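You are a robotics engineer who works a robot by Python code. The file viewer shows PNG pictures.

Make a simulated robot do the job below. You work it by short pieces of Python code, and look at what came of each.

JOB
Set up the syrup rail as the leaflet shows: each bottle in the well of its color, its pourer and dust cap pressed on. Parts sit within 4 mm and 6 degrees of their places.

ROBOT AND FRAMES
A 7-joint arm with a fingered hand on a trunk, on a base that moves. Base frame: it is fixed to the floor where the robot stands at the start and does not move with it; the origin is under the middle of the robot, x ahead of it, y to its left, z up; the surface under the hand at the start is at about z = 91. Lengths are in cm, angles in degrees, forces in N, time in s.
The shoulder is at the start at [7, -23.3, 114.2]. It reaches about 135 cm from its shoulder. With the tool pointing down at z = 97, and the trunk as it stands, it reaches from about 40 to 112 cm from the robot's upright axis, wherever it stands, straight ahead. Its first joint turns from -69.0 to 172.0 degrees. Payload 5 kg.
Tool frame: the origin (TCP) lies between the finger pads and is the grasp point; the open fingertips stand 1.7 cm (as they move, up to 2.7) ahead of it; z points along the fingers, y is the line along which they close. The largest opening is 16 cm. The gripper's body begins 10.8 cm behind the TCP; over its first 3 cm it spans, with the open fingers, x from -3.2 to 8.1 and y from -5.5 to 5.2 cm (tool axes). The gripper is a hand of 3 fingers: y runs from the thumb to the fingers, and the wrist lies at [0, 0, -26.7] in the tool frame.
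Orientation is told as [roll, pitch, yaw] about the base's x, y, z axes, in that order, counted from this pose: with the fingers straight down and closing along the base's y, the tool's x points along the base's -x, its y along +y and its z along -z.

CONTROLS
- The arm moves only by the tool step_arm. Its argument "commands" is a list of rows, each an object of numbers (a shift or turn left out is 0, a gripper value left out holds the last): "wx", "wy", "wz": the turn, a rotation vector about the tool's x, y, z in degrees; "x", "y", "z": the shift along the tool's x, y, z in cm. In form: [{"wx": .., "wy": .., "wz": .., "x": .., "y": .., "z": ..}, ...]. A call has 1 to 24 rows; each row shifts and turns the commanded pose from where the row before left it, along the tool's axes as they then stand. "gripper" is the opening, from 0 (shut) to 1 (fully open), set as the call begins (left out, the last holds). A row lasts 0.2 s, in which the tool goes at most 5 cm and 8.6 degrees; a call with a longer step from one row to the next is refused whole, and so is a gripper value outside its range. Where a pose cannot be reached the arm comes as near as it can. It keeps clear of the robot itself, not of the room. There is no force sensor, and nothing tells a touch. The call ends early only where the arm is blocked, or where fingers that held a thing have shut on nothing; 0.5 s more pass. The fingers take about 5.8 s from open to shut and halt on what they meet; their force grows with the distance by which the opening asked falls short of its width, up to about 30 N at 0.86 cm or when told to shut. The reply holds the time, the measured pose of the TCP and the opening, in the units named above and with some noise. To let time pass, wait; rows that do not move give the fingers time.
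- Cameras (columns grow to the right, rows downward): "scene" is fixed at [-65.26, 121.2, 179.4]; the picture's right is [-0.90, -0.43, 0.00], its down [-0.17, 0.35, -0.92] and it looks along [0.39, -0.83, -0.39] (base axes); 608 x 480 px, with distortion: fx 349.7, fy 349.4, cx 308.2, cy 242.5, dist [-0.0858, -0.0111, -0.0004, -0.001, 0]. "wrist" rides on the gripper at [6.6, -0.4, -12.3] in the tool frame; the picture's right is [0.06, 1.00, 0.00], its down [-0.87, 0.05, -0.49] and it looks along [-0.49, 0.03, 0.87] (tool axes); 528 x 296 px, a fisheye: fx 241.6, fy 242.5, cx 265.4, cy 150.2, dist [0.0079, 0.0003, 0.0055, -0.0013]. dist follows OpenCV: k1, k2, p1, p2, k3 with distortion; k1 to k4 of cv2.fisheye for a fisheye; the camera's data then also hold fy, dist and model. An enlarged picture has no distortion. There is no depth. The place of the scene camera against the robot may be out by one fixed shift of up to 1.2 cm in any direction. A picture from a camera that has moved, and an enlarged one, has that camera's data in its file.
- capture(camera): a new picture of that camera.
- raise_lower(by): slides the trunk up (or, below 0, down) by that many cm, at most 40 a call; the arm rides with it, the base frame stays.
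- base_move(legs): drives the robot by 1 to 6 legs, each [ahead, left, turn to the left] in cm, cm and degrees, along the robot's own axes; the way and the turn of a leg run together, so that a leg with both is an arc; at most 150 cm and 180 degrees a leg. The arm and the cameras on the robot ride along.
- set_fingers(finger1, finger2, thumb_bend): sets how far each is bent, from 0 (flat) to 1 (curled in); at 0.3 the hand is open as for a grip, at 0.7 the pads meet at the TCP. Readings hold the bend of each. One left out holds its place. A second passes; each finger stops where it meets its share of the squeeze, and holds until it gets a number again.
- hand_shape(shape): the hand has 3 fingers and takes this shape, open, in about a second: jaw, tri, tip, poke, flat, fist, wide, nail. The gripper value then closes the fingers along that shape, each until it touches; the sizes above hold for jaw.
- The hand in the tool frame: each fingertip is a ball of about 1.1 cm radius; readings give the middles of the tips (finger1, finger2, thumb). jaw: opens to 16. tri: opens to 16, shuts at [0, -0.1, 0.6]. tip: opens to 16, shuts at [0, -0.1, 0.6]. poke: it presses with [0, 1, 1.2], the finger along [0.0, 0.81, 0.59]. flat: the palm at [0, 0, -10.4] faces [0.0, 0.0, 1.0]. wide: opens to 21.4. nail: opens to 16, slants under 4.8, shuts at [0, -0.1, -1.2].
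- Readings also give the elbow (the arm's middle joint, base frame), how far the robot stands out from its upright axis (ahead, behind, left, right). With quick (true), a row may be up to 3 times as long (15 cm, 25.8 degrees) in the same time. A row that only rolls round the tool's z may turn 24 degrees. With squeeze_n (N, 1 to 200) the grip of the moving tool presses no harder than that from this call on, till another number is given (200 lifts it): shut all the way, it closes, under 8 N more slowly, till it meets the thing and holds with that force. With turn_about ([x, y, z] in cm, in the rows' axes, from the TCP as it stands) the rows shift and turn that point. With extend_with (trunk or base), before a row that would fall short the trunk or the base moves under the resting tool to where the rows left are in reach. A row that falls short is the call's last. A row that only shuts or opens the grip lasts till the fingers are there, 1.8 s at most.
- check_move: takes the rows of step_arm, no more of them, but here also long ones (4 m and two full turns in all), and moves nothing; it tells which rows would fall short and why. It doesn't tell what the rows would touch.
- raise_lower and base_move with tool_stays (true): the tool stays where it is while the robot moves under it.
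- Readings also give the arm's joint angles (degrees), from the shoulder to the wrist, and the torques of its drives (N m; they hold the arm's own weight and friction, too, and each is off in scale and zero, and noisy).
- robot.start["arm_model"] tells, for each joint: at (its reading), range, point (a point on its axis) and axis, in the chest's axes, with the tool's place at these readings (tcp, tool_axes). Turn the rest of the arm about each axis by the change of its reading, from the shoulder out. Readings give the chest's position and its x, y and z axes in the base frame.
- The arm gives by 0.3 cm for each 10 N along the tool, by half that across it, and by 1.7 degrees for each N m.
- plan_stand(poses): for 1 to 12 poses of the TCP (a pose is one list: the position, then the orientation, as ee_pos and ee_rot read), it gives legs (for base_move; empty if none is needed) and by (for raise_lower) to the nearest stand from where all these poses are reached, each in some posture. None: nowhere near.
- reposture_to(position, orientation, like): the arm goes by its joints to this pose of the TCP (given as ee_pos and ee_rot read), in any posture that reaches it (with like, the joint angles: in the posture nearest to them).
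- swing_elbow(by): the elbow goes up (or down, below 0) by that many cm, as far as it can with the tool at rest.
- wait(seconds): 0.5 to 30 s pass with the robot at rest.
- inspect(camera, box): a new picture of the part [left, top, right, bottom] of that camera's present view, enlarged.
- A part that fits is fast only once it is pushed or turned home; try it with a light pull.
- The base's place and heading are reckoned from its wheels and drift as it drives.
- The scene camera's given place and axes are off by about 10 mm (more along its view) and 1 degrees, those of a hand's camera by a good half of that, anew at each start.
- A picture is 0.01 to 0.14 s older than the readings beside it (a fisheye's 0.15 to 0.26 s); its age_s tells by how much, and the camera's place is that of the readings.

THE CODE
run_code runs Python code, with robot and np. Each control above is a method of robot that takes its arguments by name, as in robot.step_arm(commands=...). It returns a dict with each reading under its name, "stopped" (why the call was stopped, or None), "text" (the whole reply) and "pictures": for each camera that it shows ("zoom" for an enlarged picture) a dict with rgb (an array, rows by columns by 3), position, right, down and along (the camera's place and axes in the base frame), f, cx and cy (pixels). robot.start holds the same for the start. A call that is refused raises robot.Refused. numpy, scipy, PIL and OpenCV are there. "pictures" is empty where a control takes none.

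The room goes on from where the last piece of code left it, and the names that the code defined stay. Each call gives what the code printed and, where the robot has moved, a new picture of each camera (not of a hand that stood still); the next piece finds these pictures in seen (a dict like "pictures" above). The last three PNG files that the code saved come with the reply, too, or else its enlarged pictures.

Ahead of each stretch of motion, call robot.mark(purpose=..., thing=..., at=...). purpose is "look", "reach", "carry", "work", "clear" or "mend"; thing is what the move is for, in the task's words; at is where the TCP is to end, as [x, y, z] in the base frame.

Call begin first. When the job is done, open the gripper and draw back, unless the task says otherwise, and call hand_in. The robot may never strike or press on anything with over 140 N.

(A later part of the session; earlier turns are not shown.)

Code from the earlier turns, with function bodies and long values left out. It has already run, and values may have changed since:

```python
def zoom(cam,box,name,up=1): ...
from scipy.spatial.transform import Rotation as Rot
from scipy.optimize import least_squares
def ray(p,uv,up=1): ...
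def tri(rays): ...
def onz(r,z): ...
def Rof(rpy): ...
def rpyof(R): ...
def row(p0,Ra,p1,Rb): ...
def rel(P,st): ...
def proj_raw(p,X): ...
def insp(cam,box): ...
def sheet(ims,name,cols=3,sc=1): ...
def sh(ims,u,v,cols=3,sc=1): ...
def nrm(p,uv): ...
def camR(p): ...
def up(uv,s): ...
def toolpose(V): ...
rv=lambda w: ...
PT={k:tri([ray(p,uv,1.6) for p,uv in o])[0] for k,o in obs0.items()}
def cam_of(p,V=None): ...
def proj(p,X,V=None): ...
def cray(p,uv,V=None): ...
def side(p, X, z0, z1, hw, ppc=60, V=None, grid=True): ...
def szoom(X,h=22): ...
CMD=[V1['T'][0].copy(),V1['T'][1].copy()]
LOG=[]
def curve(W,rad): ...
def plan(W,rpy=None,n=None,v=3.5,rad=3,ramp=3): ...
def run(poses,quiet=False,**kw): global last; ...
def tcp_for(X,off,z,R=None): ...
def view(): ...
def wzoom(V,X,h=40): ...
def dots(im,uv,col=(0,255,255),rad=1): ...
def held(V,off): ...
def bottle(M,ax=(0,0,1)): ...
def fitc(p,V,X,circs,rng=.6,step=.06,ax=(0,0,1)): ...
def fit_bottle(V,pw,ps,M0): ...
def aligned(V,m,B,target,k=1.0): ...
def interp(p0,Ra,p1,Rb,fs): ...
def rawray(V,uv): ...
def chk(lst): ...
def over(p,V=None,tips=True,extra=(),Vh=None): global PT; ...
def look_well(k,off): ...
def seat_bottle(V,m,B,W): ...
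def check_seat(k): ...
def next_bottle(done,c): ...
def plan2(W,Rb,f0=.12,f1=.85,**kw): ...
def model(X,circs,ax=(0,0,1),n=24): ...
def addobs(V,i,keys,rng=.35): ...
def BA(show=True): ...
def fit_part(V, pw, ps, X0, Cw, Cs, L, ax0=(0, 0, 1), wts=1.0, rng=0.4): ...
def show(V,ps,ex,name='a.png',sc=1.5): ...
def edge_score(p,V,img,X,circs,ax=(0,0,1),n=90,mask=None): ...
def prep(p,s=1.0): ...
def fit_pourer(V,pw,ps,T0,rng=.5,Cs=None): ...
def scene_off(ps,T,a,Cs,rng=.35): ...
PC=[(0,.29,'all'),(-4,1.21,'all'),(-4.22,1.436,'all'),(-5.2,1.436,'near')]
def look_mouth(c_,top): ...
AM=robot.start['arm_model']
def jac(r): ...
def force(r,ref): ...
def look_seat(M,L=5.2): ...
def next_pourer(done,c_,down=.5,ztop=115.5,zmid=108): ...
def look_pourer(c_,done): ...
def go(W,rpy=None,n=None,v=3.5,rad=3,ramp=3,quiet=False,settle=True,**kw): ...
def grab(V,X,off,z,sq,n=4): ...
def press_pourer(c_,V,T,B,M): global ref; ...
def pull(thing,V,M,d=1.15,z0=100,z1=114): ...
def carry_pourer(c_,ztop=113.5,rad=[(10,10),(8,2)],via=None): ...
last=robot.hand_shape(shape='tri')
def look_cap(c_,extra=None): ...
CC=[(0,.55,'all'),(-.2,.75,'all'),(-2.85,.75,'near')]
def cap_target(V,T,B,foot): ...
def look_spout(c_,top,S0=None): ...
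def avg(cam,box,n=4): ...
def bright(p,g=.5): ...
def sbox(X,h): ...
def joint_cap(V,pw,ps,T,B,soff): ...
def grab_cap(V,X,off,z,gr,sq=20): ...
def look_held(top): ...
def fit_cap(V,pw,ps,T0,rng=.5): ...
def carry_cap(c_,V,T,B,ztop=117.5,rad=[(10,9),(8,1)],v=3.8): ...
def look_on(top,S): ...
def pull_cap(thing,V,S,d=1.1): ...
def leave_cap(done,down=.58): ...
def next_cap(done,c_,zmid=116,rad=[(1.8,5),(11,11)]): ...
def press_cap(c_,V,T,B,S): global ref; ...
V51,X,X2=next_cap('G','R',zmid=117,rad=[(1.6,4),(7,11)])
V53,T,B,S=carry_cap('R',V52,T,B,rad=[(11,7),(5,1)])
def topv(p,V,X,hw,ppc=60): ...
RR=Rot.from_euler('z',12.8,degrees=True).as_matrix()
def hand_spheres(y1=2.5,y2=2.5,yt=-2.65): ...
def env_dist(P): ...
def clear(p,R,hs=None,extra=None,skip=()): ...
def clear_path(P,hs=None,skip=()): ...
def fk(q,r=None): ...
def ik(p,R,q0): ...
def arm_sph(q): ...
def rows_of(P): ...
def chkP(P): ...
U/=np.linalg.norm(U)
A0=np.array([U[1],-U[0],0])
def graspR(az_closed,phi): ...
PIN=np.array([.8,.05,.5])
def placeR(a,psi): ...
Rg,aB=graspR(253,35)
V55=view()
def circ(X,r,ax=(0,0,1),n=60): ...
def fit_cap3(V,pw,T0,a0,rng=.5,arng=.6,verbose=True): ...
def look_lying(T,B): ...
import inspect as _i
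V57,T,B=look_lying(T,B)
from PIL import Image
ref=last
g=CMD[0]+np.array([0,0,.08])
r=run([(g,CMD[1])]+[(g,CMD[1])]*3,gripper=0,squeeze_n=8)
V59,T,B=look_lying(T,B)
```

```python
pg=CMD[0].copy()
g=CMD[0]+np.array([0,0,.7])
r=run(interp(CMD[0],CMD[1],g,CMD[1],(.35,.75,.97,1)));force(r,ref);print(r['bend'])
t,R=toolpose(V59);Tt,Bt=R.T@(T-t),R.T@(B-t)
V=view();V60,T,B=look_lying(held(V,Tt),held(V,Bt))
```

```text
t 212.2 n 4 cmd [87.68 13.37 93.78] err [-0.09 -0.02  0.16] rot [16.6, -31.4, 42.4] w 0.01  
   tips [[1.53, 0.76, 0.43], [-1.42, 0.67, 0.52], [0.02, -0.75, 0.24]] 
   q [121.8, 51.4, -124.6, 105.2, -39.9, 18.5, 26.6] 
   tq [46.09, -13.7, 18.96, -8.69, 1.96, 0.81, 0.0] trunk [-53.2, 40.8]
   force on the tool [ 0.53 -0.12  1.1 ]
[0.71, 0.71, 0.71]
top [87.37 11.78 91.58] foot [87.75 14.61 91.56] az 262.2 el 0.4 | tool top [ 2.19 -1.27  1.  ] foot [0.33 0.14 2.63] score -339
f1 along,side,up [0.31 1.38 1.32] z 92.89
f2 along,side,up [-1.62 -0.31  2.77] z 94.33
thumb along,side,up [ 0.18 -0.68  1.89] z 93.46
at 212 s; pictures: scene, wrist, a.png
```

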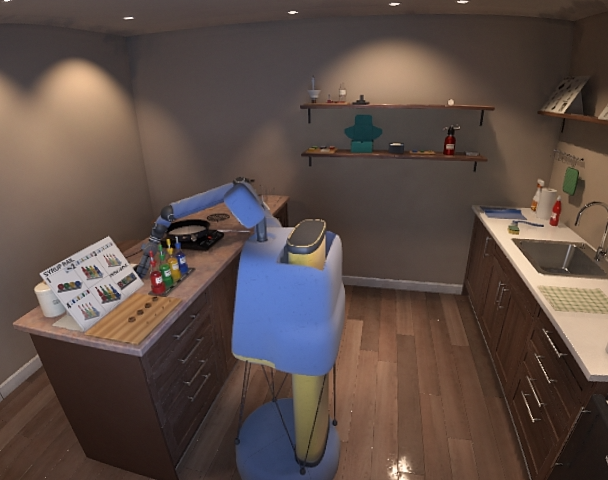

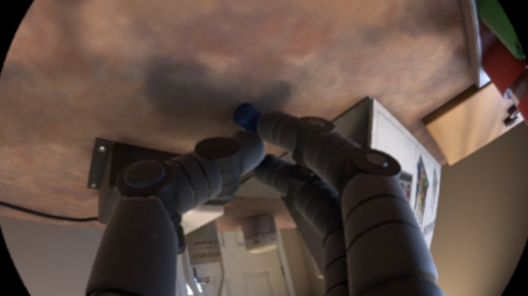

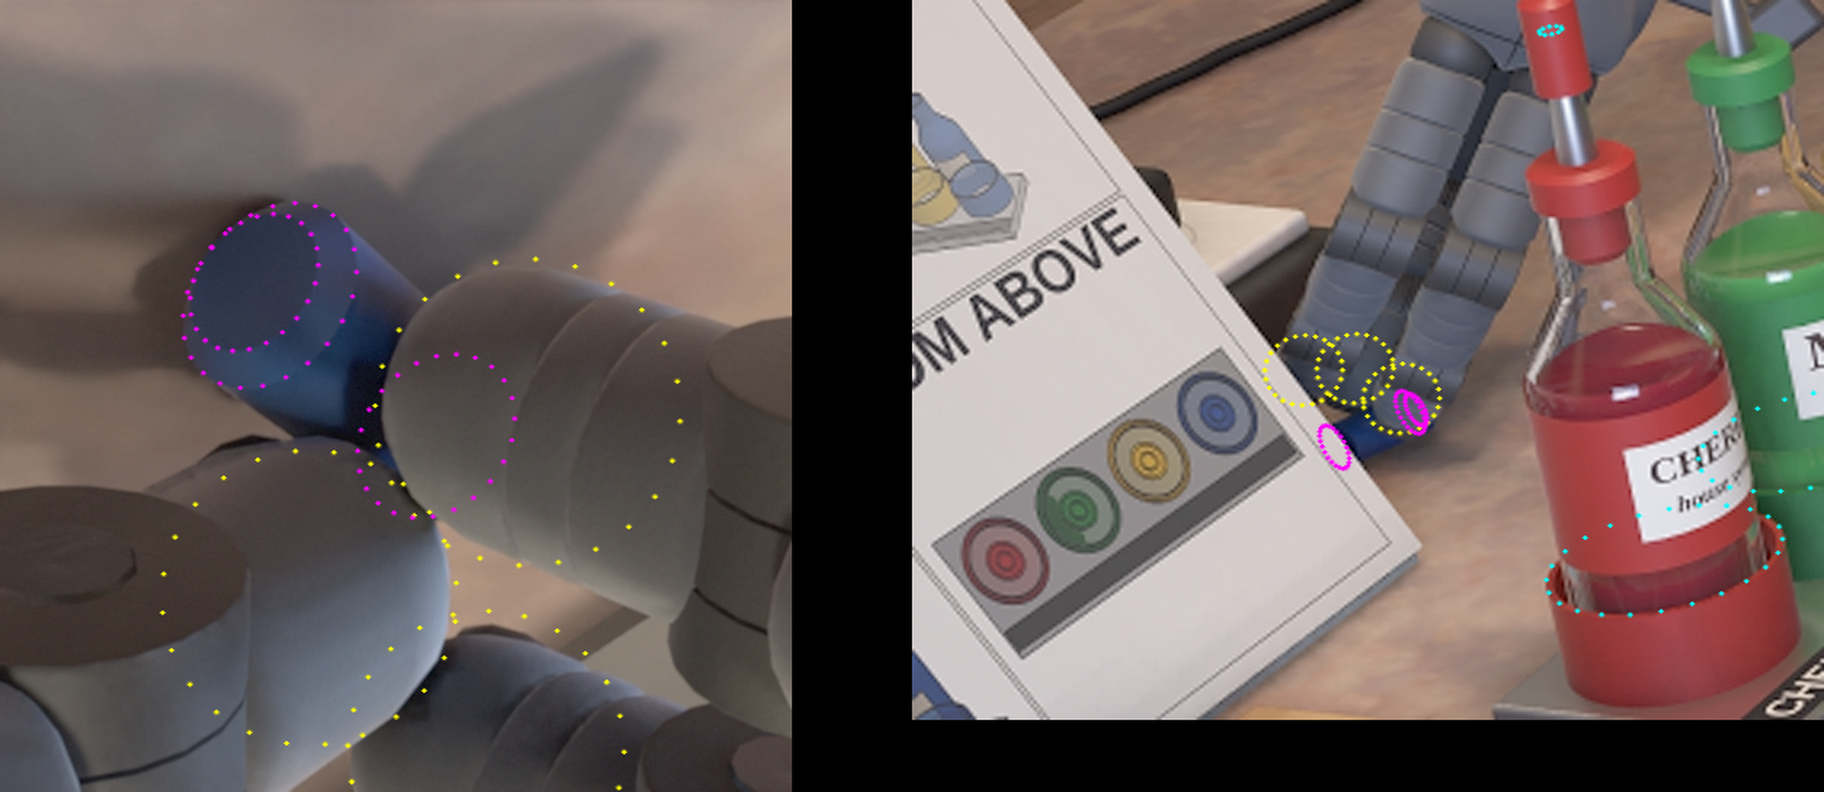

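```python
print(robot.start['arm_model'])
for c,Rr,l in LOG:
    if l['grip_width']<1.0 : 
        f=np.array(l['fingertips']);print(l['time'],l['grip_width'],l['fingertips'],round(np.linalg.norm(f[0]-f[2]),2))
print(CC,PC)
```

```text
{'at': [140.65, -3.2, -103.55, 81.0, -83.66, 52.23, 80.86], 'range': [[-66.0, 170.0], [-23.0, 147.0], [-147.0, 147.0], [2.0, 144.0], [-84.0, 84.0], [-115.0, 115.0], [-172.0, 172.0]], 'point': [[6.55, -14.44, 0.09], [6.55, -23.24, 0.1], [17.17, -22.29, 13.15], [42.49, -16.41, 42.88], [55.11, 24.26, 43.02], [62.51, 23.07, 37.3], [62.54, 23.06, 31.8]], 'axis': [[0.0, -1.0, 0.0007], [0.7758, -0.0005, -0.631], [0.63, 0.0564, 0.7745], [-0.7624, 0.2344, 0.6031], [0.5992, -0.0961, 0.7948], [0.1586, 0.9873, -0.0002], [0.007, -0.0013, -1.0]], 'slides': [False, False, False, False, False, False, False], 'tcp': [62.69, 23.04, 10.63], 'tool_axes': [[-1.0, -0.0001, -0.007], [-0.0001, 1.0, -0.0013], [0.007, -0.0013, -1.0]]}
135.7 0.0 [[1.48, 1.08, 0.58], [-1.53, -0.08, 0.39], [-0.01, -0.96, 0.31]] 2.54
136.7 0.0 [[1.48, 1.08, 0.58], [-1.54, 0.13, 0.29], [0.03, -0.79, 0.37]] 2.38
141.6 0.0 [[1.54, 0.69, 0.56], [-1.53, -0.12, 0.51], [-0.02, -0.52, 0.4]] 1.98
144.1 0.0 [[1.51, 0.74, 0.63], [-1.49, -0.09, 0.51], [-0.06, -0.68, 0.33]] 2.14
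154.4 0.73 [[1.52, 1.61, 0.61], [-1.52, 0.45, 0.25], [-0.05, -1.16, 0.33]] 3.2
155.7 0.62 [[1.53, 1.57, 0.5], [-1.5, 0.69, 0.39], [0.04, -1.27, 0.4]] 3.21
160.0 0.55 [[1.53, 1.57, 0.5], [-1.48, 1.01, 0.62], [-0.01, -1.5, 0.48]] 3.43
162.1 0.58 [[1.54, 1.53, 0.66], [-1.48, 0.98, 0.45], [0.01, -1.36, 0.56]] 3.27
163.6 0.63 [[1.46, 1.44, 0.63], [-1.49, 1.11, 0.72], [0.01, -1.41, 0.4]] 3.21
164.2 0.43 [[1.49, 1.52, 0.72], [-1.54, 0.1, 0.22], [-0.03, -1.05, 0.28]] 3.02
165.9 0.54 [[1.44, 1.55, 0.66], [-1.54, 0.1, 0.22], [-0.03, -1.05, 0.28]] 3.01
166.8 0.51 [[1.44, 1.55, 0.66], [-1.54, 0.1, 0.22], [-0.03, -1.05, 0.28]] 3.01
167.6 0.52 [[1.44, 1.55, 0.66], [-1.54, 0.1, 0.22], [-0.03, -1.05, 0.28]] 3.01
176.1 0.6 [[1.49, 1.4, 0.77], [-1.5, 0.44, 0.44], [0.0, -1.34, 0.43]] 3.14
180.3 0.28 [[1.49, 1.4, 0.77], [-1.46, 0.01, 0.2], [-0.04, -1.22, 0.45]] 3.05
182.1 0.35 [[1.49, 1.4, 0.77], [-1.46, 0.01, 0.2], [-0.04, -1.22, 0.45]] 3.05
183.8 0.43 [[1.48, 1.26, 0.63], [-1.46, 0.01, 0.2], [-0.04, -1.22, 0.45]] 2.91
184.8 0.45 [[1.48, 1.26, 0.63], [-1.46, 0.01, 0.2], [0.04, -1.31, 0.44]] 2.95
185.4 0.45 [[1.48, 1.26, 0.63], [-1.46, 0.01, 0.2], [0.02, -1.29, 0.39]] 2.95
193.9 0.42 [[1.52, 1.68, 0.74], [-1.48, 0.18, 0.31], [0.0, -1.1, 0.31]] 3.2
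196.9 0.36 [[1.52, 1.68, 0.74], [-1.48, 0.18, 0.31], [0.0, -1.03, 0.4]] 3.13
198.8 0.36 [[1.52, 1.68, 0.74], [-1.48, 0.18, 0.31], [0.0, -1.03, 0.4]] 3.13
200.0 0.42 [[1.55, 1.52, 0.6], [-1.48, 0.18, 0.31], [-0.06, -1.1, 0.29]] 3.09
201.0 0.27 [[1.55, 1.52, 0.6], [-1.48, 0.18, 0.31], [0.01, -1.22, 0.4]] 3.15
201.6 0.27 [[1.55, 1.52, 0.6], [-1.48, 0.18, 0.31], [0.01, -1.22, 0.4]] 3.15
211.1 0.1 [[1.53, 1.3, 0.73], [-1.5, 0.6, 0.53], [0.03, -1.14, 0.39]] 2.88
212.2 0.01 [[1.53, 0.76, 0.43], [-1.42, 0.67, 0.52], [0.02, -0.75, 0.24]] 2.14
[(0, 0.55, 'all'), (-0.2, 0.75, 'all'), (-2.85, 0.75, 'near')] [(0, 0.29, 'all'), (-4, 1.21, 'all'), (-4.22, 1.436, 'all'), (-5.2, 1.436, 'near')]
at 212 s; pictures: none, as the robot has not moved
```

```python
qn=np.array(last['joint angles']);hs=hand_spheres(1.7,1.7,-1.7)
C=(T+B)/2
for yaw in (82,70,56):
    Rv=Rof([0,0,yaw]);p=np.array([C[0],C[1],92.55]);q_,e=ik(p,Rv,qn)
    print(yaw,q_.round(0),round(e,2),clear(p,Rv,hand_spheres(2.6,2.6,-2.6),arm_sph(q_)))
S=np.array(PT['sB']);rng=np.random.default_rng(0);lo,hi=np.array(AM['range']).T
for psi in range(-90,181,15):
    Rp=placeR([1,0,0],psi);p=S+[0,0,0]-Rp@np.array([0,0,.9])
    q_,e=ik(p,Rp,qn)
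    if e>.1:
        c=[ik(p,Rp,rng.uniform(lo,hi)) for _ in range(6)];q_,e=min(c,key=lambda x:x[1]*100+np.linalg.norm(x[0]-qn))
    cl=clear(p,Rp,hs,arm_sph(q_))
    print(psi,q_.round(0),round(e,2),'elbow',fk(q_)[0][3].round(0),{k:v for k,v in cl.items() if v[0]<4})
```

```text
82 [ 128.   24. -140.   92.  -57.   33.   -7.] 0.0 {'leaflet': (1.9, 'f2mid'), 'socket': (-0.5, 'tmid'), 'bottleB': (12.5, 'cam'), 'bottleY': (9.2, 'f1mid'), 'bottleG': (9.1, 'f1mid'), 'bottleR': (11.8, 'f2mid'), 'pan': (21.2, 'cam')}
70 [ 127.   25. -137.   92.  -60.   32.    4.] 0.0 {'leaflet': (0.9, 'f2mid'), 'socket': (-0.2, 'tmid'), 'bottleB': (11.3, 'cam'), 'bottleY': (9.8, 'f1mid'), 'bottleG': (9.1, 'f1mid'), 'bottleR': (12.0, 'f1mid'), 'pan': (20.5, 'cam')}
56 [ 126.   26. -135.   91.  -62.   31.   17.] 0.0 {'leaflet': (-0.2, 'f2mid'), 'socket': (0.4, 'tmid'), 'bottleB': (10.3, 'cam'), 'bottleY': (9.5, 'cam'), 'bottleG': (9.6, 'f1mid'), 'bottleR': (11.8, 'f1mid'), 'pan': (20.1, 'cam')}
-90 [ 37. -23.  -8. 111.  84.  36.  27.] 5.9 elbow [40. 24. 75.] {'bottleB': (0.1, 'ttip'), 'bottleY': (0.9, 'f2prox'), 'bottleG': (-3.8, 'palm'), 'bottleR': (-0.6, 'arm')}
-75 [  50.  -23.   31.   77.  -84.  115. -102.] 22.8 elbow [49. 24. 83.] {'leaflet': (-5.6, 'arm'), 'socket': (-2.7, 'arm'), 'bottleB': (0.1, 'ttip'), 'bottleY': (2.2, 'tprox'), 'bottleG': (-3.8, 'palm'), 'bottleR': (-6.5, 'arm')}
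-60 [  35.    8.   12.  144.  -84. -115.  172.] 19.43 elbow [48. -5. 71.] {'bottleB': (0.1, 'ttip'), 'bottleY': (0.5, 'tprox'), 'bottleG': (-2.8, 'palm'), 'bottleR': (1.9, 'flange')}
-45 [ 133.   52. -147.  144.   39. -115.  172.] 13.34 elbow [ 49. -41. 136.] {'bottleB': (0.0, 'ttip'), 'bottleY': (-1.1, 'tmid'), 'bottleG': (1.0, 'palm')}
-30 [ 28. -23. -18. 144.  78. -19.   2.] 0.77 elbow [33. 23. 71.] {'bottleB': (0.0, 'ttip'), 'bottleY': (-1.8, 'tmid'), 'bottleG': (3.7, 'tmid')}
-15 [  44.   41.  -28.  144.  -35. -115.  172.] 5.75 elbow [ 51. -33.  85.] {'bottleB': (-0.0, 'ttip'), 'bottleY': (-0.0, 'tmid')}
0 [ 143.   38. -147.  144.  -84.  -74.  -55.] 8.99 elbow [ 48. -31. 149.] {'bottleB': (-0.0, 'ttip'), 'bottleY': (1.7, 'tmid')}
15 [ 125.   88. -132.  144.   12.  -46.  171.] 7.04 elbow [ 29. -59. 114.] {'bottleB': (-0.0, 'ttip'), 'bottleY': (3.2, 'tmid'), 'pan': (3.6, 'f2mid')}
30 [ 89.  96. -96. 144.   9. -27. 172.] 3.12 elbow [ 22. -61. 114.] {'bottleB': (-0.0, 'ttip'), 'pan': (2.7, 'f2mid')}
45 [ 158.  112. -147.  141.  -19.   -9.  172.] 1.48 elbow [ 19. -58.  95.] {'bottleB': (-0.0, 'ttip'), 'pan': (2.0, 'f2prox')}
60 [ 17.  38.  34. 132. -72.   7. 170.] 0.01 elbow [ 35. -38.  74.] {'bottleB': (0.0, 'ttip'), 'pan': (1.9, 'f2prox')}
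75 [ 20.  42.  29. 122. -74.  23. 163.] 0.01 elbow [ 37. -39.  77.] {'bottleB': (0.1, 'ttip'), 'pan': (2.1, 'palm')}
90 [ 22.  54.  15. 113. -65.  42. 157.] 0.01 elbow [ 37. -47.  85.] {'bottleB': (0.1, 'ttip'), 'pan': (2.0, 'palm')}
105 [ 63.  81. -60. 107. -12.  67. 172.] 0.03 elbow [ 35. -56. 110.] {'bottleB': (0.1, 'ttip'), 'pan': (2.1, 'palm')}
120 [ 67.  68. -51.  95. -63.  80. 135.] 0.02 elbow [ 45. -50. 107.] {'bottleB': (0.2, 'ttip'), 'pan': (2.7, 'palm')}
135 [ 124.   52. -138.   87.  -64.  111.   97.] 0.01 elbow [ 52. -40. 132.] {'bottleB': (0.2, 'ttip'), 'pan': (3.0, 'wrist')}
150 [ 118.   53. -130.   85.  -26.  115.  135.] 0.02 elbow [ 54. -40. 128.] {'bottleB': (0.2, 'ttip'), 'pan': (3.3, 'wrist')}
165 [  98.   57. -102.   87.   -1.  115.  172.] 4.55 elbow [ 54. -42. 118.] {'bottleB': (0.2, 'f2tip'), 'pan': (3.5, 'arm')}
180 [ 116.   50. -129.   91.   -0.  115.  156.] 10.56 elbow [ 55. -38. 129.] {'bottleB': (0.2, 'f2tip'), 'bottleY': (3.2, 'f2mid')}
at 212 s; pictures: none, as the robot has not moved
```

```python
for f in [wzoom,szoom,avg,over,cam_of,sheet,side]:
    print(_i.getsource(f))
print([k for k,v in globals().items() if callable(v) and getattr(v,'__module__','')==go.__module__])
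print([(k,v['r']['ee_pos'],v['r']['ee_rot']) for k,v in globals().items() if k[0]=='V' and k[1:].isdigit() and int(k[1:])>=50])
pz=robot.inspect(camera='wrist',box=[70,110,260,270])['pictures']['zoom']
sheet([bright(pz,.5)['rgb']],'a.png',sc=2)
```

```text
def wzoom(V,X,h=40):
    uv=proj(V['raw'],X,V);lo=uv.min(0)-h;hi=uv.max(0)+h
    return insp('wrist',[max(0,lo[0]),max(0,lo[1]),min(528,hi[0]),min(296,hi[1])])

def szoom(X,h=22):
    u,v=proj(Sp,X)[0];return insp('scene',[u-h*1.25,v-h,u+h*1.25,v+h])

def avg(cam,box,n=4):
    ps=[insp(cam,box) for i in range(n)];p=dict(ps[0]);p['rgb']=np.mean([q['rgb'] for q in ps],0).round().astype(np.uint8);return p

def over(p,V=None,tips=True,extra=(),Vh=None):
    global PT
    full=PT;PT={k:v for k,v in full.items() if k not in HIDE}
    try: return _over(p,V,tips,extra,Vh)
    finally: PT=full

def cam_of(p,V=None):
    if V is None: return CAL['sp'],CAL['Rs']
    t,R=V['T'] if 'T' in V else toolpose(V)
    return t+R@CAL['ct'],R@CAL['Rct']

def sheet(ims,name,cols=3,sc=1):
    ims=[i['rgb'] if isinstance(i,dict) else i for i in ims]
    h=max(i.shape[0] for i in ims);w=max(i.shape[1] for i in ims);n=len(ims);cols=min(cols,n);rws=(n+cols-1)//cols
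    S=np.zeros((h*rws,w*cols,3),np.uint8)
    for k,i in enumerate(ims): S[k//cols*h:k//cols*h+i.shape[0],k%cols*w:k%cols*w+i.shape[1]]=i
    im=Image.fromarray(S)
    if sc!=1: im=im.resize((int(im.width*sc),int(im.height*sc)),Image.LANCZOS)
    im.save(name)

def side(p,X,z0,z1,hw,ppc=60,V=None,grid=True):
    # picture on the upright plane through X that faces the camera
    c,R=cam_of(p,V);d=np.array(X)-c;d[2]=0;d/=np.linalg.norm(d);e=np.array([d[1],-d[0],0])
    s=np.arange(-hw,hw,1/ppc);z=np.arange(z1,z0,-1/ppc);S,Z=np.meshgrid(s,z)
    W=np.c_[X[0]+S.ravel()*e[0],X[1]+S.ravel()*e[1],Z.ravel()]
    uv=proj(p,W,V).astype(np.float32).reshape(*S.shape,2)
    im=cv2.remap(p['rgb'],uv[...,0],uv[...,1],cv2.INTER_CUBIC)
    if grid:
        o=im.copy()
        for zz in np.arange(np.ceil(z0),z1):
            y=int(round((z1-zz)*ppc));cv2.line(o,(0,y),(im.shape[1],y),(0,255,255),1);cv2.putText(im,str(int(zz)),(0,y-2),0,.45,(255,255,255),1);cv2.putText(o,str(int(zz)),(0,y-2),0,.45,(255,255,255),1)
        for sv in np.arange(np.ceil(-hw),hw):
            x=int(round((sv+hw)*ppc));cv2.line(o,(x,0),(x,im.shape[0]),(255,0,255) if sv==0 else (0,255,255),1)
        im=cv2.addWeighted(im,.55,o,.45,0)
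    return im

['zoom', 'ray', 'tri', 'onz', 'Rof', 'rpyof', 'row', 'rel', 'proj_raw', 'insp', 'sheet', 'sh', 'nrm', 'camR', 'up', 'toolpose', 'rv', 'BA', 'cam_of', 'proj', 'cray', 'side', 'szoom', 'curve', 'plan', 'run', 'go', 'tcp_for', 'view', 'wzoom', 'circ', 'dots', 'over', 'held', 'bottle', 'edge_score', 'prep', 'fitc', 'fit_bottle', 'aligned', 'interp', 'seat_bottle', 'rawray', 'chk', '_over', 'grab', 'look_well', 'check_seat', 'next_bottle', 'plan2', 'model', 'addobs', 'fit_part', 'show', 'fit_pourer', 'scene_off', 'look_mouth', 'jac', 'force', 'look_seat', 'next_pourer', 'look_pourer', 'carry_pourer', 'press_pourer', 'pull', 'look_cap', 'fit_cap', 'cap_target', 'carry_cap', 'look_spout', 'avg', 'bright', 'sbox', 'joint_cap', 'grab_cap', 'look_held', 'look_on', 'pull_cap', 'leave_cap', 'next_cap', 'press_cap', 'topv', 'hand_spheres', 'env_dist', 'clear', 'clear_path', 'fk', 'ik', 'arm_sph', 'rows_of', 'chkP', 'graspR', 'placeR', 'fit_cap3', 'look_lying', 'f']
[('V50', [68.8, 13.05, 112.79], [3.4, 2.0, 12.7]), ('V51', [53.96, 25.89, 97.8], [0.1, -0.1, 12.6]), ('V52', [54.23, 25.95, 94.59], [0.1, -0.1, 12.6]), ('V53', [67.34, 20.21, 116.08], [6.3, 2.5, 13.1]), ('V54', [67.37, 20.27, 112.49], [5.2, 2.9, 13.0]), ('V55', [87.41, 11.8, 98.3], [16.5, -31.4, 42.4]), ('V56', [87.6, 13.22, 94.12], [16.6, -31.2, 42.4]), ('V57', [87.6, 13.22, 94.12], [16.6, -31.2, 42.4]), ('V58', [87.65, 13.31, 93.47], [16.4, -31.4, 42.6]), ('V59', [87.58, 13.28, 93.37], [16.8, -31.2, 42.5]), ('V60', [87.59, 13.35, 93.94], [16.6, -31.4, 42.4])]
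at 212 s; pictures: a.png
```

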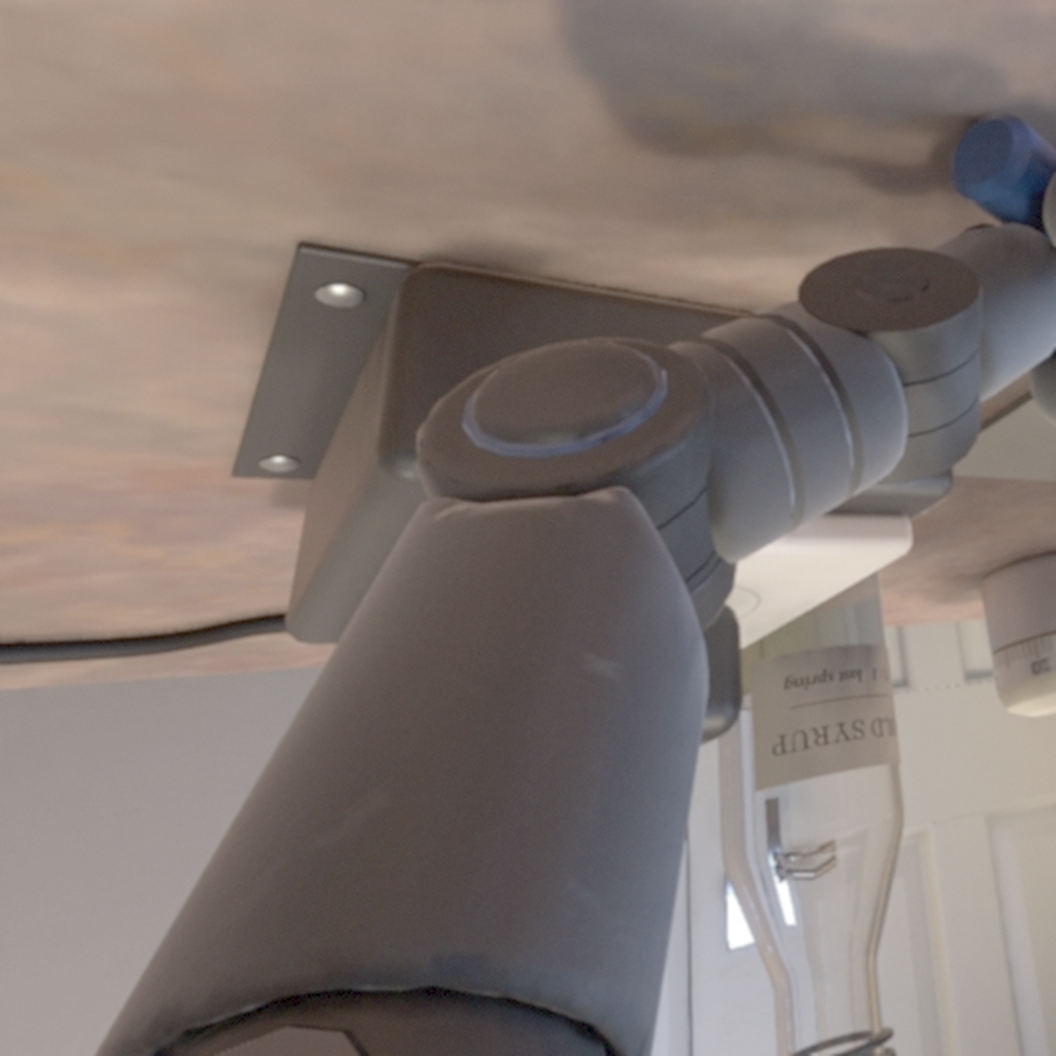

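```python
def onplane(p,V,u,v,P0,n):
    c,d=cray(p,u,v,V);n=np.array(n,float);return c+d*((np.array(P0)-c)@n)/(d@n)
try:
    pts=[onplane(pz,V60,u/2,v/2,[0,0,90.85],[0,0,1]) for u,v in ((300,243),(420,260),(750,311),(232,476))]
    for x in pts: print(x,x@RR)
    e=pts[2]-pts[0];n=np.cross(e,[0,0,1]);n/=np.linalg.norm(n)
    for u,v in ((385,470),(950,490),(910,517),(912,550)):
        x=onplane(pz,V60,u/2,v/2,pts[1],n);print(x,x@RR)
except Exception as ex: print(ex)
sheet([bright(V55['raw'],.5)['rgb'],bright(V57['raw'],.5)['rgb']],'a.png',cols=1,sc=2.5)
```

```text
cray() takes from 2 to 3 positional arguments but 4 were given
at 212 s; pictures: a.png
```

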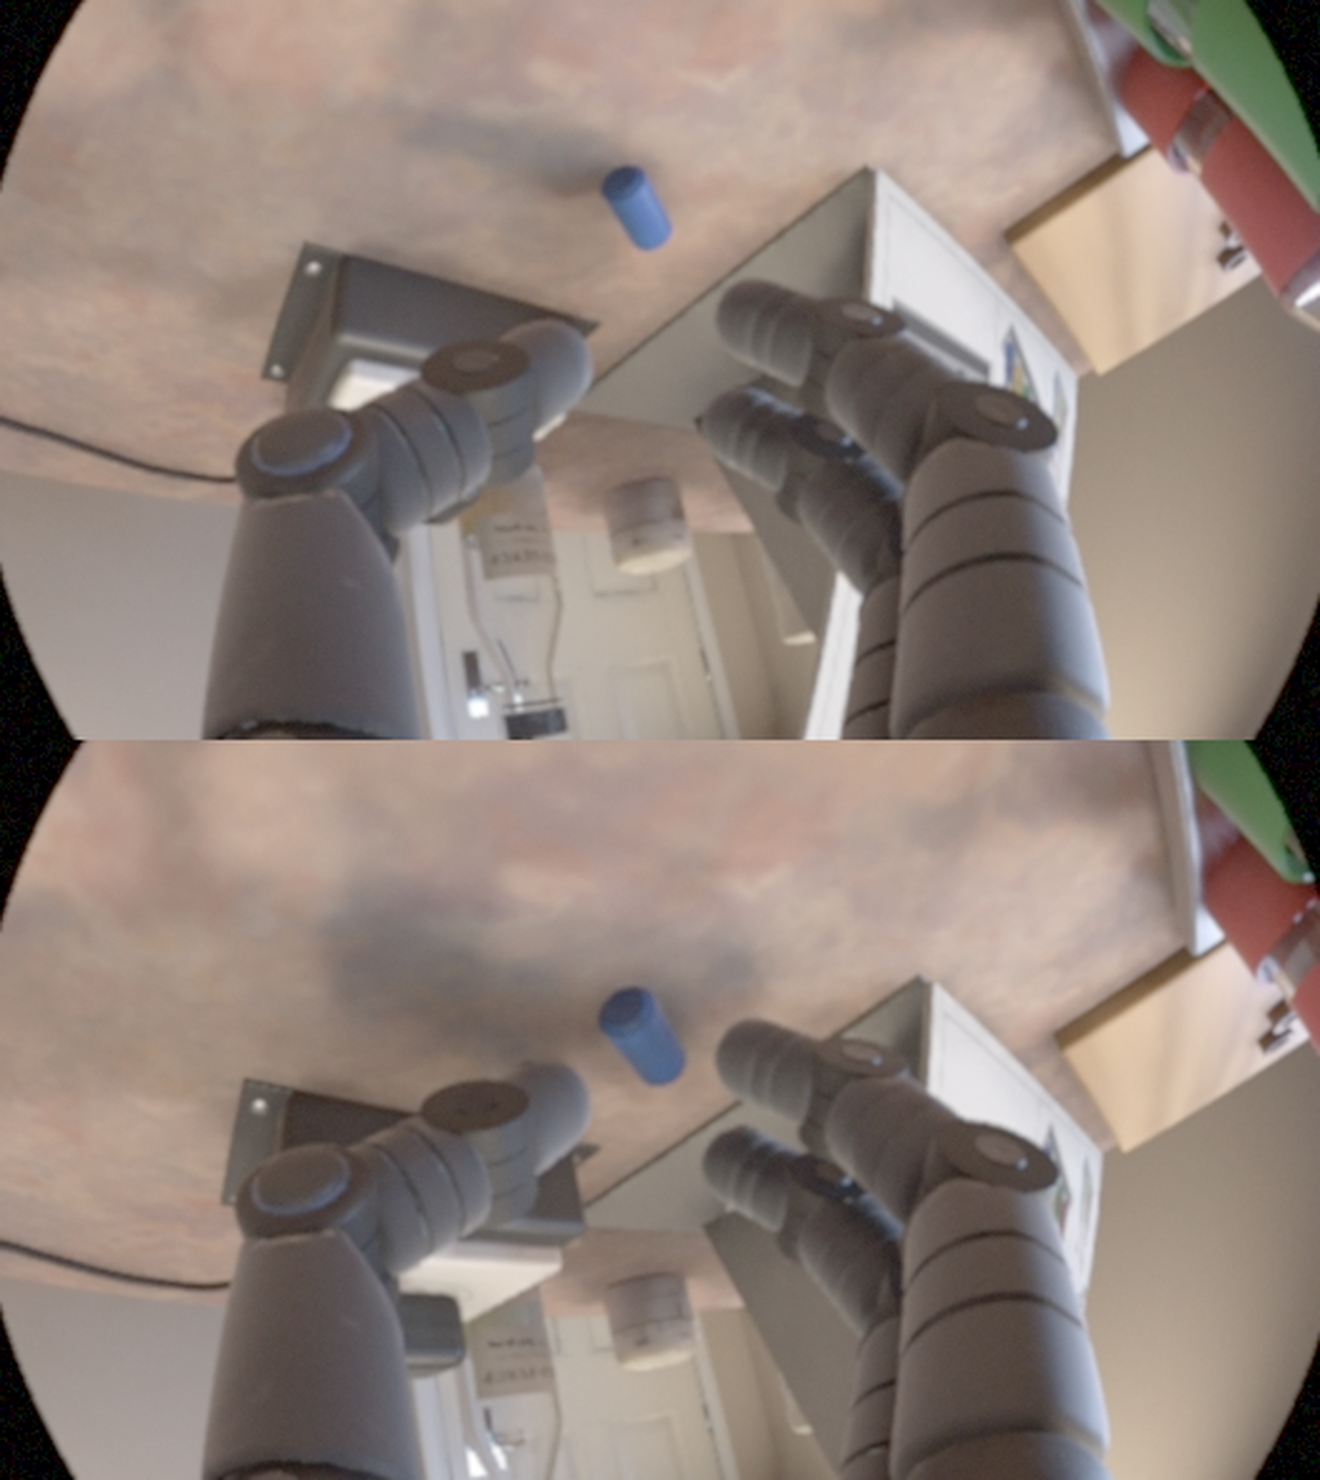

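```python
def onplane(p,V,uv,P0,n):
    c,d=cray(p,uv,V);n=np.array(n,float);return c+d*((np.array(P0)-c)@n)/(d@n)
pts=[onplane(pz,V60,(u/2,v/2),[0,0,90.85],[0,0,1]) for u,v in ((300,243),(420,260),(750,311),(232,476))]
for x in pts: print(x,x@RR)
e=pts[2]-pts[0];n=np.cross(e,[0,0,1]);n/=np.linalg.norm(n)
for u,v in ((385,470),(950,490),(910,517),(912,550)):
    x=onplane(pz,V60,(u/2,v/2),pts[1],n);print(x,x@RR)
for u,v in ((305,243),(600,325)):
    x=onplane(V55['raw'],V55,(u/2.5,v/2.5),[0,0,90.85],[0,0,1]);print(x,x@RR)
# thumb joints in the tool frame, from the picture
t,R=toolpose(V60)
for nm,uv,xf in (('D',(890,290),1.25),('Dout',(800,290),1.25),('M',(565,400),1.6),('Mout',(420,440),1.4)):
    x=onplane(pz,V60,(uv[0]/2,uv[1]/2),t+R[:,0]*xf,R[:,0]);print(nm,R.T@(x-t))
print(hand_spheres(.7,.7,-.75)[0][26:34],C@RR)
```

```text
[95.94  6.03 90.85] [ 94.89 -15.38  90.85]
[95.53  7.46 90.85] [ 94.81 -13.89  90.85]
[94.18 12.73 90.85] [94.66 -8.45 90.85]
[105.39   8.17  90.85] [104.58 -15.38  90.85]
[95.55  7.39 94.41] [ 94.81 -13.96  94.41]
[93.12 16.65 94.47] [94.49 -4.4  94.47]
[93.39 15.63 95.05] [94.53 -5.44 95.05]
[93.4  15.58 95.72] [94.53 -5.5  95.72]
[95.43  7.35 90.85] [ 94.68 -13.97  90.85]
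[92.92 17.97 90.85] [94.59 -3.06 90.85]
D [ 1.25 -2.22 -1.91]
Dout [ 1.25 -3.37 -2.04]
M [ 1.6  -4.83 -5.15]
Mout [ 1.4  -6.   -5.63]
[[ 0.   -0.75  0.45]
 [ 0.   -1.29 -0.35]
 [ 0.   -1.83 -1.15]
 [ 0.   -2.36 -1.95]
 [ 0.   -2.36 -1.95]
 [ 0.   -3.36 -3.17]
 [ 0.   -4.36 -4.38]
 [ 0.   -5.36 -5.6 ]] [88.31 -6.53 91.57]
at 212 s; pictures: none, as the robot has not moved
```

```python
ims=[]
for k in range(40,57):
    V=globals().get('V%d'%k)
    if V and V.get('s'):
        print(k,V['r']['ee_pos'],V['r']['ee_rot'],V['r']['grip_width'],V['s'][0]['f'])
for V in (V51,V53,V55):
    t,R=toolpose(V);ims.append(side(bright(V['s'][0],.6),t,t[2]-4,t[2]+4,4,80))
sheet(ims,'a.png')
```

```text
40 [50.1, 42.94, 94.78] [-0.1, -0.4, 12.9] 0.73 3865.8
41 [50.1, 43.05, 96.33] [-0.1, -0.4, 12.9] 0.62 3865.8
42 [70.68, 5.8, 116.46] [4.5, 1.1, 13.1] 0.55 3865.8
43 [70.57, 5.73, 113.52] [1.0, -1.0, 13.2] 0.58 3865.8
44 [70.55, 5.64, 112.44] [1.0, -1.0, 13.2] 0.63 3865.8
45 [70.54, 5.6, 112.46] [1.0, -1.0, 13.2] 0.43 3865.8
46 [70.64, 5.64, 112.18] [5.1, 1.1, 13.1] 0.54 3865.8
47 [51.59, 37.27, 97.66] [-0.1, -0.1, 12.8] 3.01 3865.8
48 [51.38, 37.18, 94.61] [-0.1, -0.2, 12.8] 0.6 3865.8
49 [68.8, 13.01, 116.38] [3.0, 1.1, 12.8] 0.28 3865.8
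50 [68.8, 13.05, 112.79] [3.4, 2.0, 12.7] 0.43 3865.8
51 [53.96, 25.89, 97.8] [0.1, -0.1, 12.6] 3.0 3865.8
52 [54.23, 25.95, 94.59] [0.1, -0.1, 12.6] 0.42 3865.8
53 [67.34, 20.21, 116.08] [6.3, 2.5, 13.1] 0.36 3865.8
54 [67.37, 20.27, 112.49] [5.2, 2.9, 13.0] 0.42 3865.8
55 [87.41, 11.8, 98.3] [16.5, -31.4, 42.4] 2.88 3865.8
56 [87.6, 13.22, 94.12] [16.6, -31.2, 42.4] 2.88 3865.8
at 212 s; pictures: a.png
```

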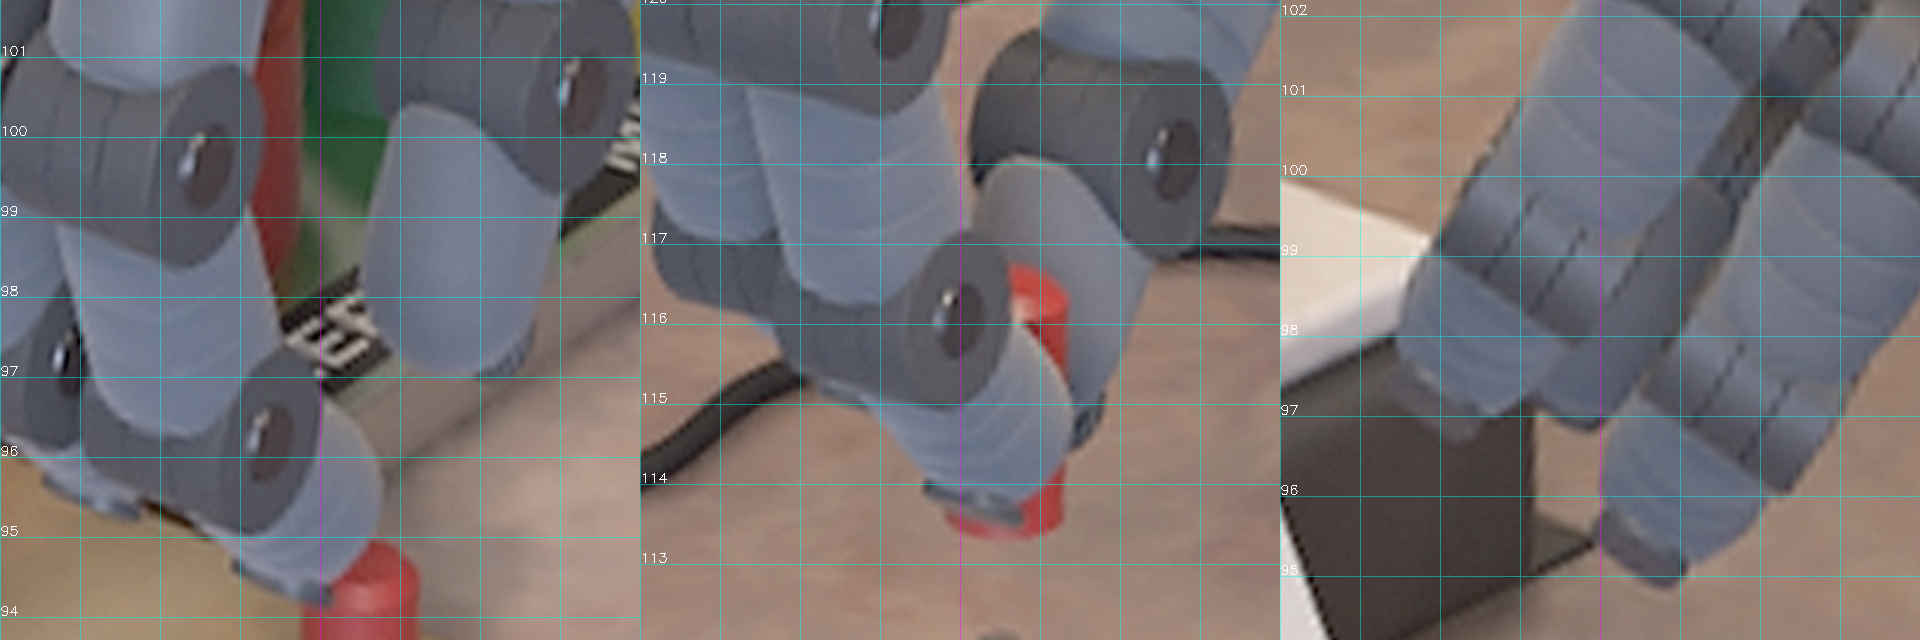

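```python
def tri2(rs):
    A=np.zeros((3,3));b=np.zeros(3)
    for c,d in rs: d=d/np.linalg.norm(d);M=np.eye(3)-np.outer(d,d);A+=M;b+=M@c
    return np.linalg.solve(A,b)
for a_,b_ in (((485,578),(757,790)),((555,572),(897,765))):
    x=tri2([cray(V55['raw'],np.array(a_)/2.5,V55),cray(pz,np.array(b_)/2,V60)]);print('old bottle label',x,x@RR)
_env0=env_dist
def env_dist(P):
    out=_env0(P);Q=P@RR
    def box(Q,lo,hi): d=np.maximum(np.array(lo)-Q,Q-np.array(hi));return np.linalg.norm(np.maximum(d,0),axis=1)+np.minimum(d.max(1),0)
    out['socket']=np.min([box(Q,[94.5,-14,91],[104.6,-4,94.5]),box(Q,[95.1,-13.3,91],[104,-4.7,95.6]),box(Q,[96.5,-11.5,91],[102,-6.5,99])],0)
    return out
Rv=Rof([0,0,82]);pgv=np.array([C[0],C[1],91.0])
for psi in (105,115,125,135,145):
    Rp=placeR([1,0,0],psi);p=S-Rp@np.array([0,0,-.8])
    P=[(pgv+[-2,-2,13],Rv),(pgv,Rv),(pgv+[-2,-4,15],Rv)]+interp(pgv+[-2,-4,15],Rv,p+[5,-5,10],Rp,np.linspace(0,1,7)[1:])+[(p+[0,0,4],Rp),(p-[0,0,1.5],Rp)]
    r_=robot.check_move(commands=rows_of(P));print(psi,r_['text'][:500],[k for k in r_ if k not in('text','pictures')])
```

```text
old bottle label [101.39  18.11  98.85] [102.88  -4.8   98.85]
old bottle label [100.35  21.45  98.84] [102.61  -1.32  98.84]
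105 would fall short: row 5, 6, 7, 8, 9, 10, 11 (row 5: joint 3, 5 at its end (1 is at the shoulder); short by 3.7 cm and 25.0 degrees; another posture of the arm reaches the last pose; with extend_with the robot looks for a place from which the rows are in reach)
fingertips at the last pose, as now bent (base frame): [[71.6, -0.1, 112.5], [71.5, -0.1, 109.5], [70.1, -0.7, 111.0]] ['stopped', 'would fall short', 'fingertips at the last pose, as now bent (base frame)']
115 would fall short: row 5, 6, 7, 8, 9, 10, 11 (row 5: joint 3, 5 at its end (1 is at the shoulder); short by 3.9 cm and 26.0 degrees; another posture of the arm reaches the last pose; with extend_with the robot looks for a place from which the rows are in reach)
fingertips at the last pose, as now bent (base frame): [[71.4, 0.0, 112.5], [71.3, -0.1, 109.5], [70.0, -0.9, 111.0]] ['stopped', 'would fall short', 'fingertips at the last pose, as now bent (base frame)']
125 would fall short: row 5, 6, 7, 8, 9, 10, 11 (row 5: joint 3, 5 at its end (1 is at the shoulder); short by 4.0 cm and 25.0 degrees; another posture of the arm reaches the last pose; with extend_with the robot looks for a place from which the rows are in reach)
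fingertips at the last pose, as now bent (base frame): [[71.1, 0.0, 112.5], [71.0, -0.1, 109.5], [69.9, -1.1, 111.0]] ['stopped', 'would fall short', 'fingertips at the last pose, as now bent (base frame)']
135 would fall short: row 5, 6, 7, 8, 9, 10, 11 (row 5: joint 3, 5 at its end (1 is at the shoulder); short by 4.1 cm and 24.0 degrees; another posture of the arm reaches the last pose; with extend_with the robot looks for a place from which the rows are in reach)
fingertips at the last pose, as now bent (base frame): [[70.8, 0.0, 112.5], [70.8, -0.1, 109.5], [69.8, -1.3, 111.0]] ['stopped', 'would fall short', 'fingertips at the last pose, as now bent (base frame)']
145 would fall short: row 5, 6, 7, 8, 9, 10, 11 (row 5: joint 3, 5 at its end (1 is at the shoulder); short by 4.1 cm and 23.0 degrees; another posture of the arm reaches the last pose; with extend_with the robot looks for a place from which the rows are in reach)
fingertips at the last pose, as now bent (base frame): [[70.6, -0.1, 112.5], [70.5, -0.2, 109.5], [69.8, -1.5, 111.0]] ['stopped', 'would fall short', 'fingertips at the last pose, as now bent (base frame)']
at 212 s; pictures: scene, wrist
```

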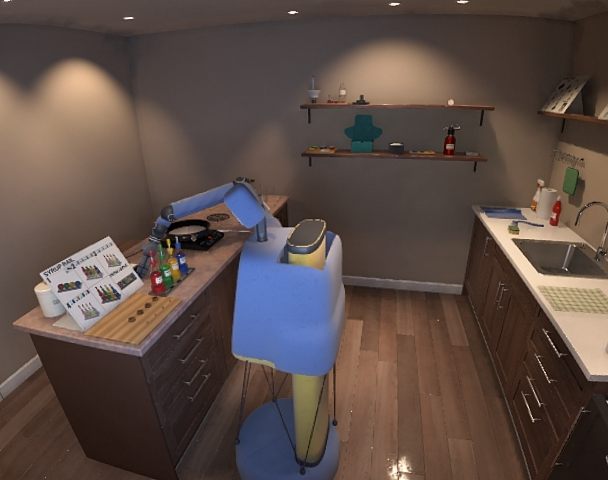

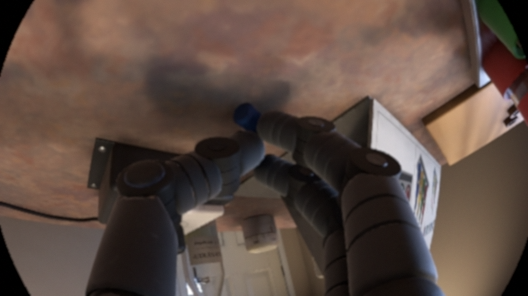

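```python
def ikq3(p,R,q0,q3,dz=0):
    def f(q): P,Q=fk(q);return np.r_[P[7]+[0,0,dz]-p,Rot.from_matrix(Q@R.T).as_rotvec(degrees=True)*.5,(q[2]-q3)*.3]
    s=least_squares(f,q0);return s.x,np.linalg.norm(s.fun[:6])
for dz in (0,-10,-20):
  for psi in (110,120,130,140):
    Rp=placeR([1,0,0],psi);p=S-Rp@np.array([0,0,-.8]);q0=np.array([124,52,-138,87,-64,111,97.])
    out=[]
    for q3 in (-140,-125,-110,-95):
        q0,e=ikq3(p,Rp,q0,q3,dz);out.append('%s e%.0f'%(q0.round(0).astype(int).tolist(),fk(q0)[0][3][2]+dz))
    print(dz,psi,*out)
```

```text
0 110 [124, 54, -140, 93, -126, 122, 36] e131 [115, 58, -125, 91, -140, 116, 29] e126 [104, 60, -110, 89, -155, 112, 19] e120 [92, 60, -95, 88, -174, 110, 3] e115
0 120 [124, 52, -140, 89, -107, 116, 55] e132 [116, 55, -125, 87, -117, 109, 52] e127 [106, 57, -110, 85, -131, 103, 44] e122 [94, 56, -95, 80, -162, 98, 17] e116
0 130 [125, 50, -140, 88, -83, 113, 78] e133 [118, 56, -125, 88, -85, 105, 84] e128 [109, 60, -110, 88, -85, 99, 92] e123 [100, 63, -95, 89, -77, 94, 106] e118
0 140 [125, 50, -140, 88, -56, 113, 102] e133 [117, 57, -125, 89, -48, 107, 120] e127 [107, 63, -110, 91, -30, 102, 144] e121 [93, 66, -95, 92, -2, 101, 176] e115
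-10 110 [133, 54, -140, 92, -124, 122, 47] e126 [124, 57, -125, 90, -137, 117, 41] e121 [113, 59, -110, 88, -152, 113, 31] e115 [102, 60, -95, 87, -171, 110, 16] e110
-10 120 [133, 51, -140, 89, -103, 118, 66] e127 [125, 56, -125, 87, -113, 111, 65] e122 [115, 57, -110, 85, -125, 105, 59] e117 [105, 57, -95, 82, -144, 99, 44] e112
-10 130 [133, 50, -140, 88, -81, 116, 87] e128 [126, 56, -125, 87, -84, 109, 93] e122 [117, 59, -110, 87, -85, 103, 99] e117 [108, 61, -95, 87, -84, 98, 107] e113
-10 140 [132, 49, -140, 87, -59, 118, 105] e128 [125, 56, -125, 87, -56, 111, 118] e122 [115, 60, -110, 88, -49, 107, 133] e116 [104, 64, -95, 90, -35, 103, 152] e111
-20 110 [141, 52, -140, 89, -119, 123, 60] e121 [133, 56, -125, 87, -132, 117, 55] e115 [122, 58, -110, 85, -146, 112, 46] e111 [111, 58, -95, 83, -166, 109, 30] e106
-20 120 [141, 50, -140, 87, -99, 121, 78] e121 [133, 54, -125, 85, -107, 113, 78] e116 [124, 57, -110, 83, -117, 107, 76] e112 [114, 56, -95, 80, -131, 101, 67] e108
-20 130 [140, 49, -140, 85, -78, 121, 96] e122 [133, 54, -125, 85, -82, 114, 102] e116 [124, 58, -110, 84, -83, 107, 108] e112 [115, 60, -95, 84, -83, 101, 114] e107
-20 140 [139, 47, -140, 84, -60, 123, 110] e122 [131, 53, -125, 84, -60, 117, 120] e116 [123, 57, -110, 84, -57, 111, 131] e111 [113, 60, -95, 85, -50, 107, 145] e106
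at 212 s; pictures: none, as the robot has not moved
```

```python
hs=hand_spheres(1.7,1.7,-1.7)
pl=pgv+[-2,-4,18];ql,e=ikq3(pl,Rv,qn,-130);print(ql.round(0),e)
for psi in (134,138,142):
    Rp=placeR([1,0,0],psi);p=S-Rp@np.array([0,0,-.8])
    qe,e=ikq3(p+[0,0,8],Rp,np.array([124,52,-138,87,-64,111,97.]),-122)
    mid=[]
    for f_ in np.linspace(0,1,9)[1:]:
        qq=ql+(qe-ql)*f_;P_,R_=fk(qq);mid.append((P_[7],Rot.from_matrix(R_).as_matrix()))
        if psi==138: print(qq.round(0),P_[7].round(1),np.round(rpyof(mid[-1][1])),R_[:,2],{k:v for k,v in clear(P_[7],R_,hs,arm_sph(qq)).items() if v[0]<6})
    P=[(pgv+[-2,-2,13],Rv),(pgv,Rv),(pl,Rv)]+mid+[(p+[0,0,4],Rp),(p-[0,0,1.5],Rp)]
    print(psi,chkP(P))
```

```text
[ 135.   29. -130.   89.  -77.   39.  -19.] 2.523545610837858e-12
134 every row is in reach
[ 133.   32. -129.   89.  -75.   47.   -2.] [ 82.8   9.8 107.9] [11. -4. 64.] [-0.15  0.14 -0.98] {}
[ 132.   36. -128.   89.  -72.   56.   15.] [ 80.3  10.3 107.9] [24. -1. 48.] [-0.29  0.28 -0.91] {}
[ 130.   39. -127.   89.  -70.   65.   32.] [ 77.9  10.2 108.8] [35.  8. 34.] [-0.41  0.41 -0.81] {'bottleY': (5.5, 'f1tip'), 'bottleG': (5.6, 'f1tip')}
[ 129.   43. -126.   88.  -68.   74.   49.] [ 75.9   9.6 110.4] [43. 21. 24.] [-0.52  0.52 -0.68] {'bottleB': (5.6, 'tmid'), 'bottleY': (4.0, 'ttip'), 'bottleG': (4.8, 'f1tip')}
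[ 127.   46. -125.   88.  -66.   82.   66.] [ 74.1   8.2 112.6] [49. 37. 17.] [-0.61  0.6  -0.52] {'bottleB': (2.8, 'tmid'), 'bottleY': (2.0, 'ttip'), 'bottleG': (4.4, 'f1tip')}
[ 125.   50. -124.   88.  -64.   91.   82.] [ 72.8   6.  115.1] [52. 55. 13.] [-0.67  0.65 -0.35] {'bottleB': (0.9, 'tmid'), 'bottleY': (0.3, 'ttip')}
[ 124.   54. -123.   88.  -61.  100.   99.] [ 71.7   3.  117.7] [54. 72. 12.] [-0.72  0.68 -0.18] {'bottleB': (3.3, 'tmid'), 'bottleY': (3.0, 'f2tip')}
solution.py:74: UserWarning: Gimbal lock detected. Setting third angle to zero since it is not possible to uniquely determine all angles.
[ 122.   57. -122.   88.  -59.  109.  116.] [ 70.8  -1.  120.3] [42. 90.  0.] [-0.74  0.67 -0.  ] {'bottleB': (5.7, 'f2tip')}
138 every row is in reach
142 every row is in reach
at 212 s; pictures: scene, wrist
```

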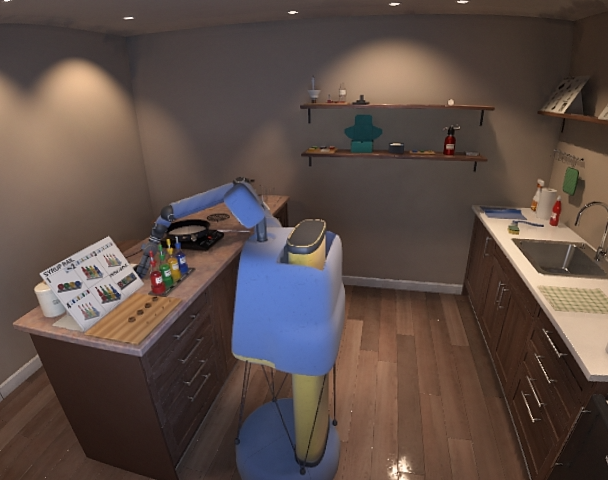

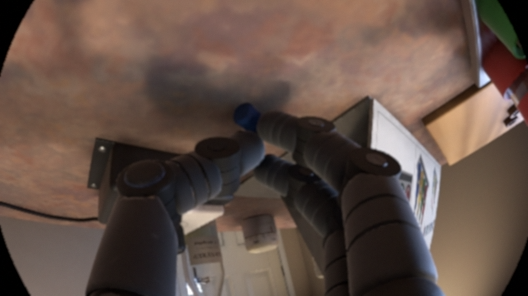

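```python
ph=np.array([86.3,12.4,101.5])
P=plan2([CMD[0]+[0,0,3],ph],Rv,.12,1.0,n=11,rad=2,ramp=2)
print(chkP(P),clear_path(P,hand_spheres(.8,.8,-.8)))
print(clear(ph,Rv,hand_spheres(9.1,9.1,-9.2)))
cl=clear_path(P,hand_spheres(.8,.8,-.8));c2=clear(ph,Rv,hand_spheres(9.1,9.1,-9.2))
print(min(v[0] for v in cl.values()),min(v[0] for v in c2.values()))
```

```text
every row is in reach {'leaflet': (2.7, 'f2mid', 2), 'socket': (3.2, 'tmid', 0), 'bottleB': (5.2, 'cam', 0), 'bottleY': (7.1, 'cam', 0), 'bottleG': (9.6, 'f1mid', 7), 'bottleR': (12.6, 'f2mid', 10), 'pan': (13.2, 'wrist', 0)}
{'leaflet': (5.8, 'palm'), 'socket': (1.1, 'ttip'), 'bottleB': (10.5, 'f1mid'), 'bottleY': (5.1, 'f1mid'), 'bottleG': (4.1, 'f1mid'), 'bottleR': (7.3, 'f2mid'), 'pan': (21.5, 'cam')}
2.7 1.1
at 212 s; pictures: scene, wrist
```

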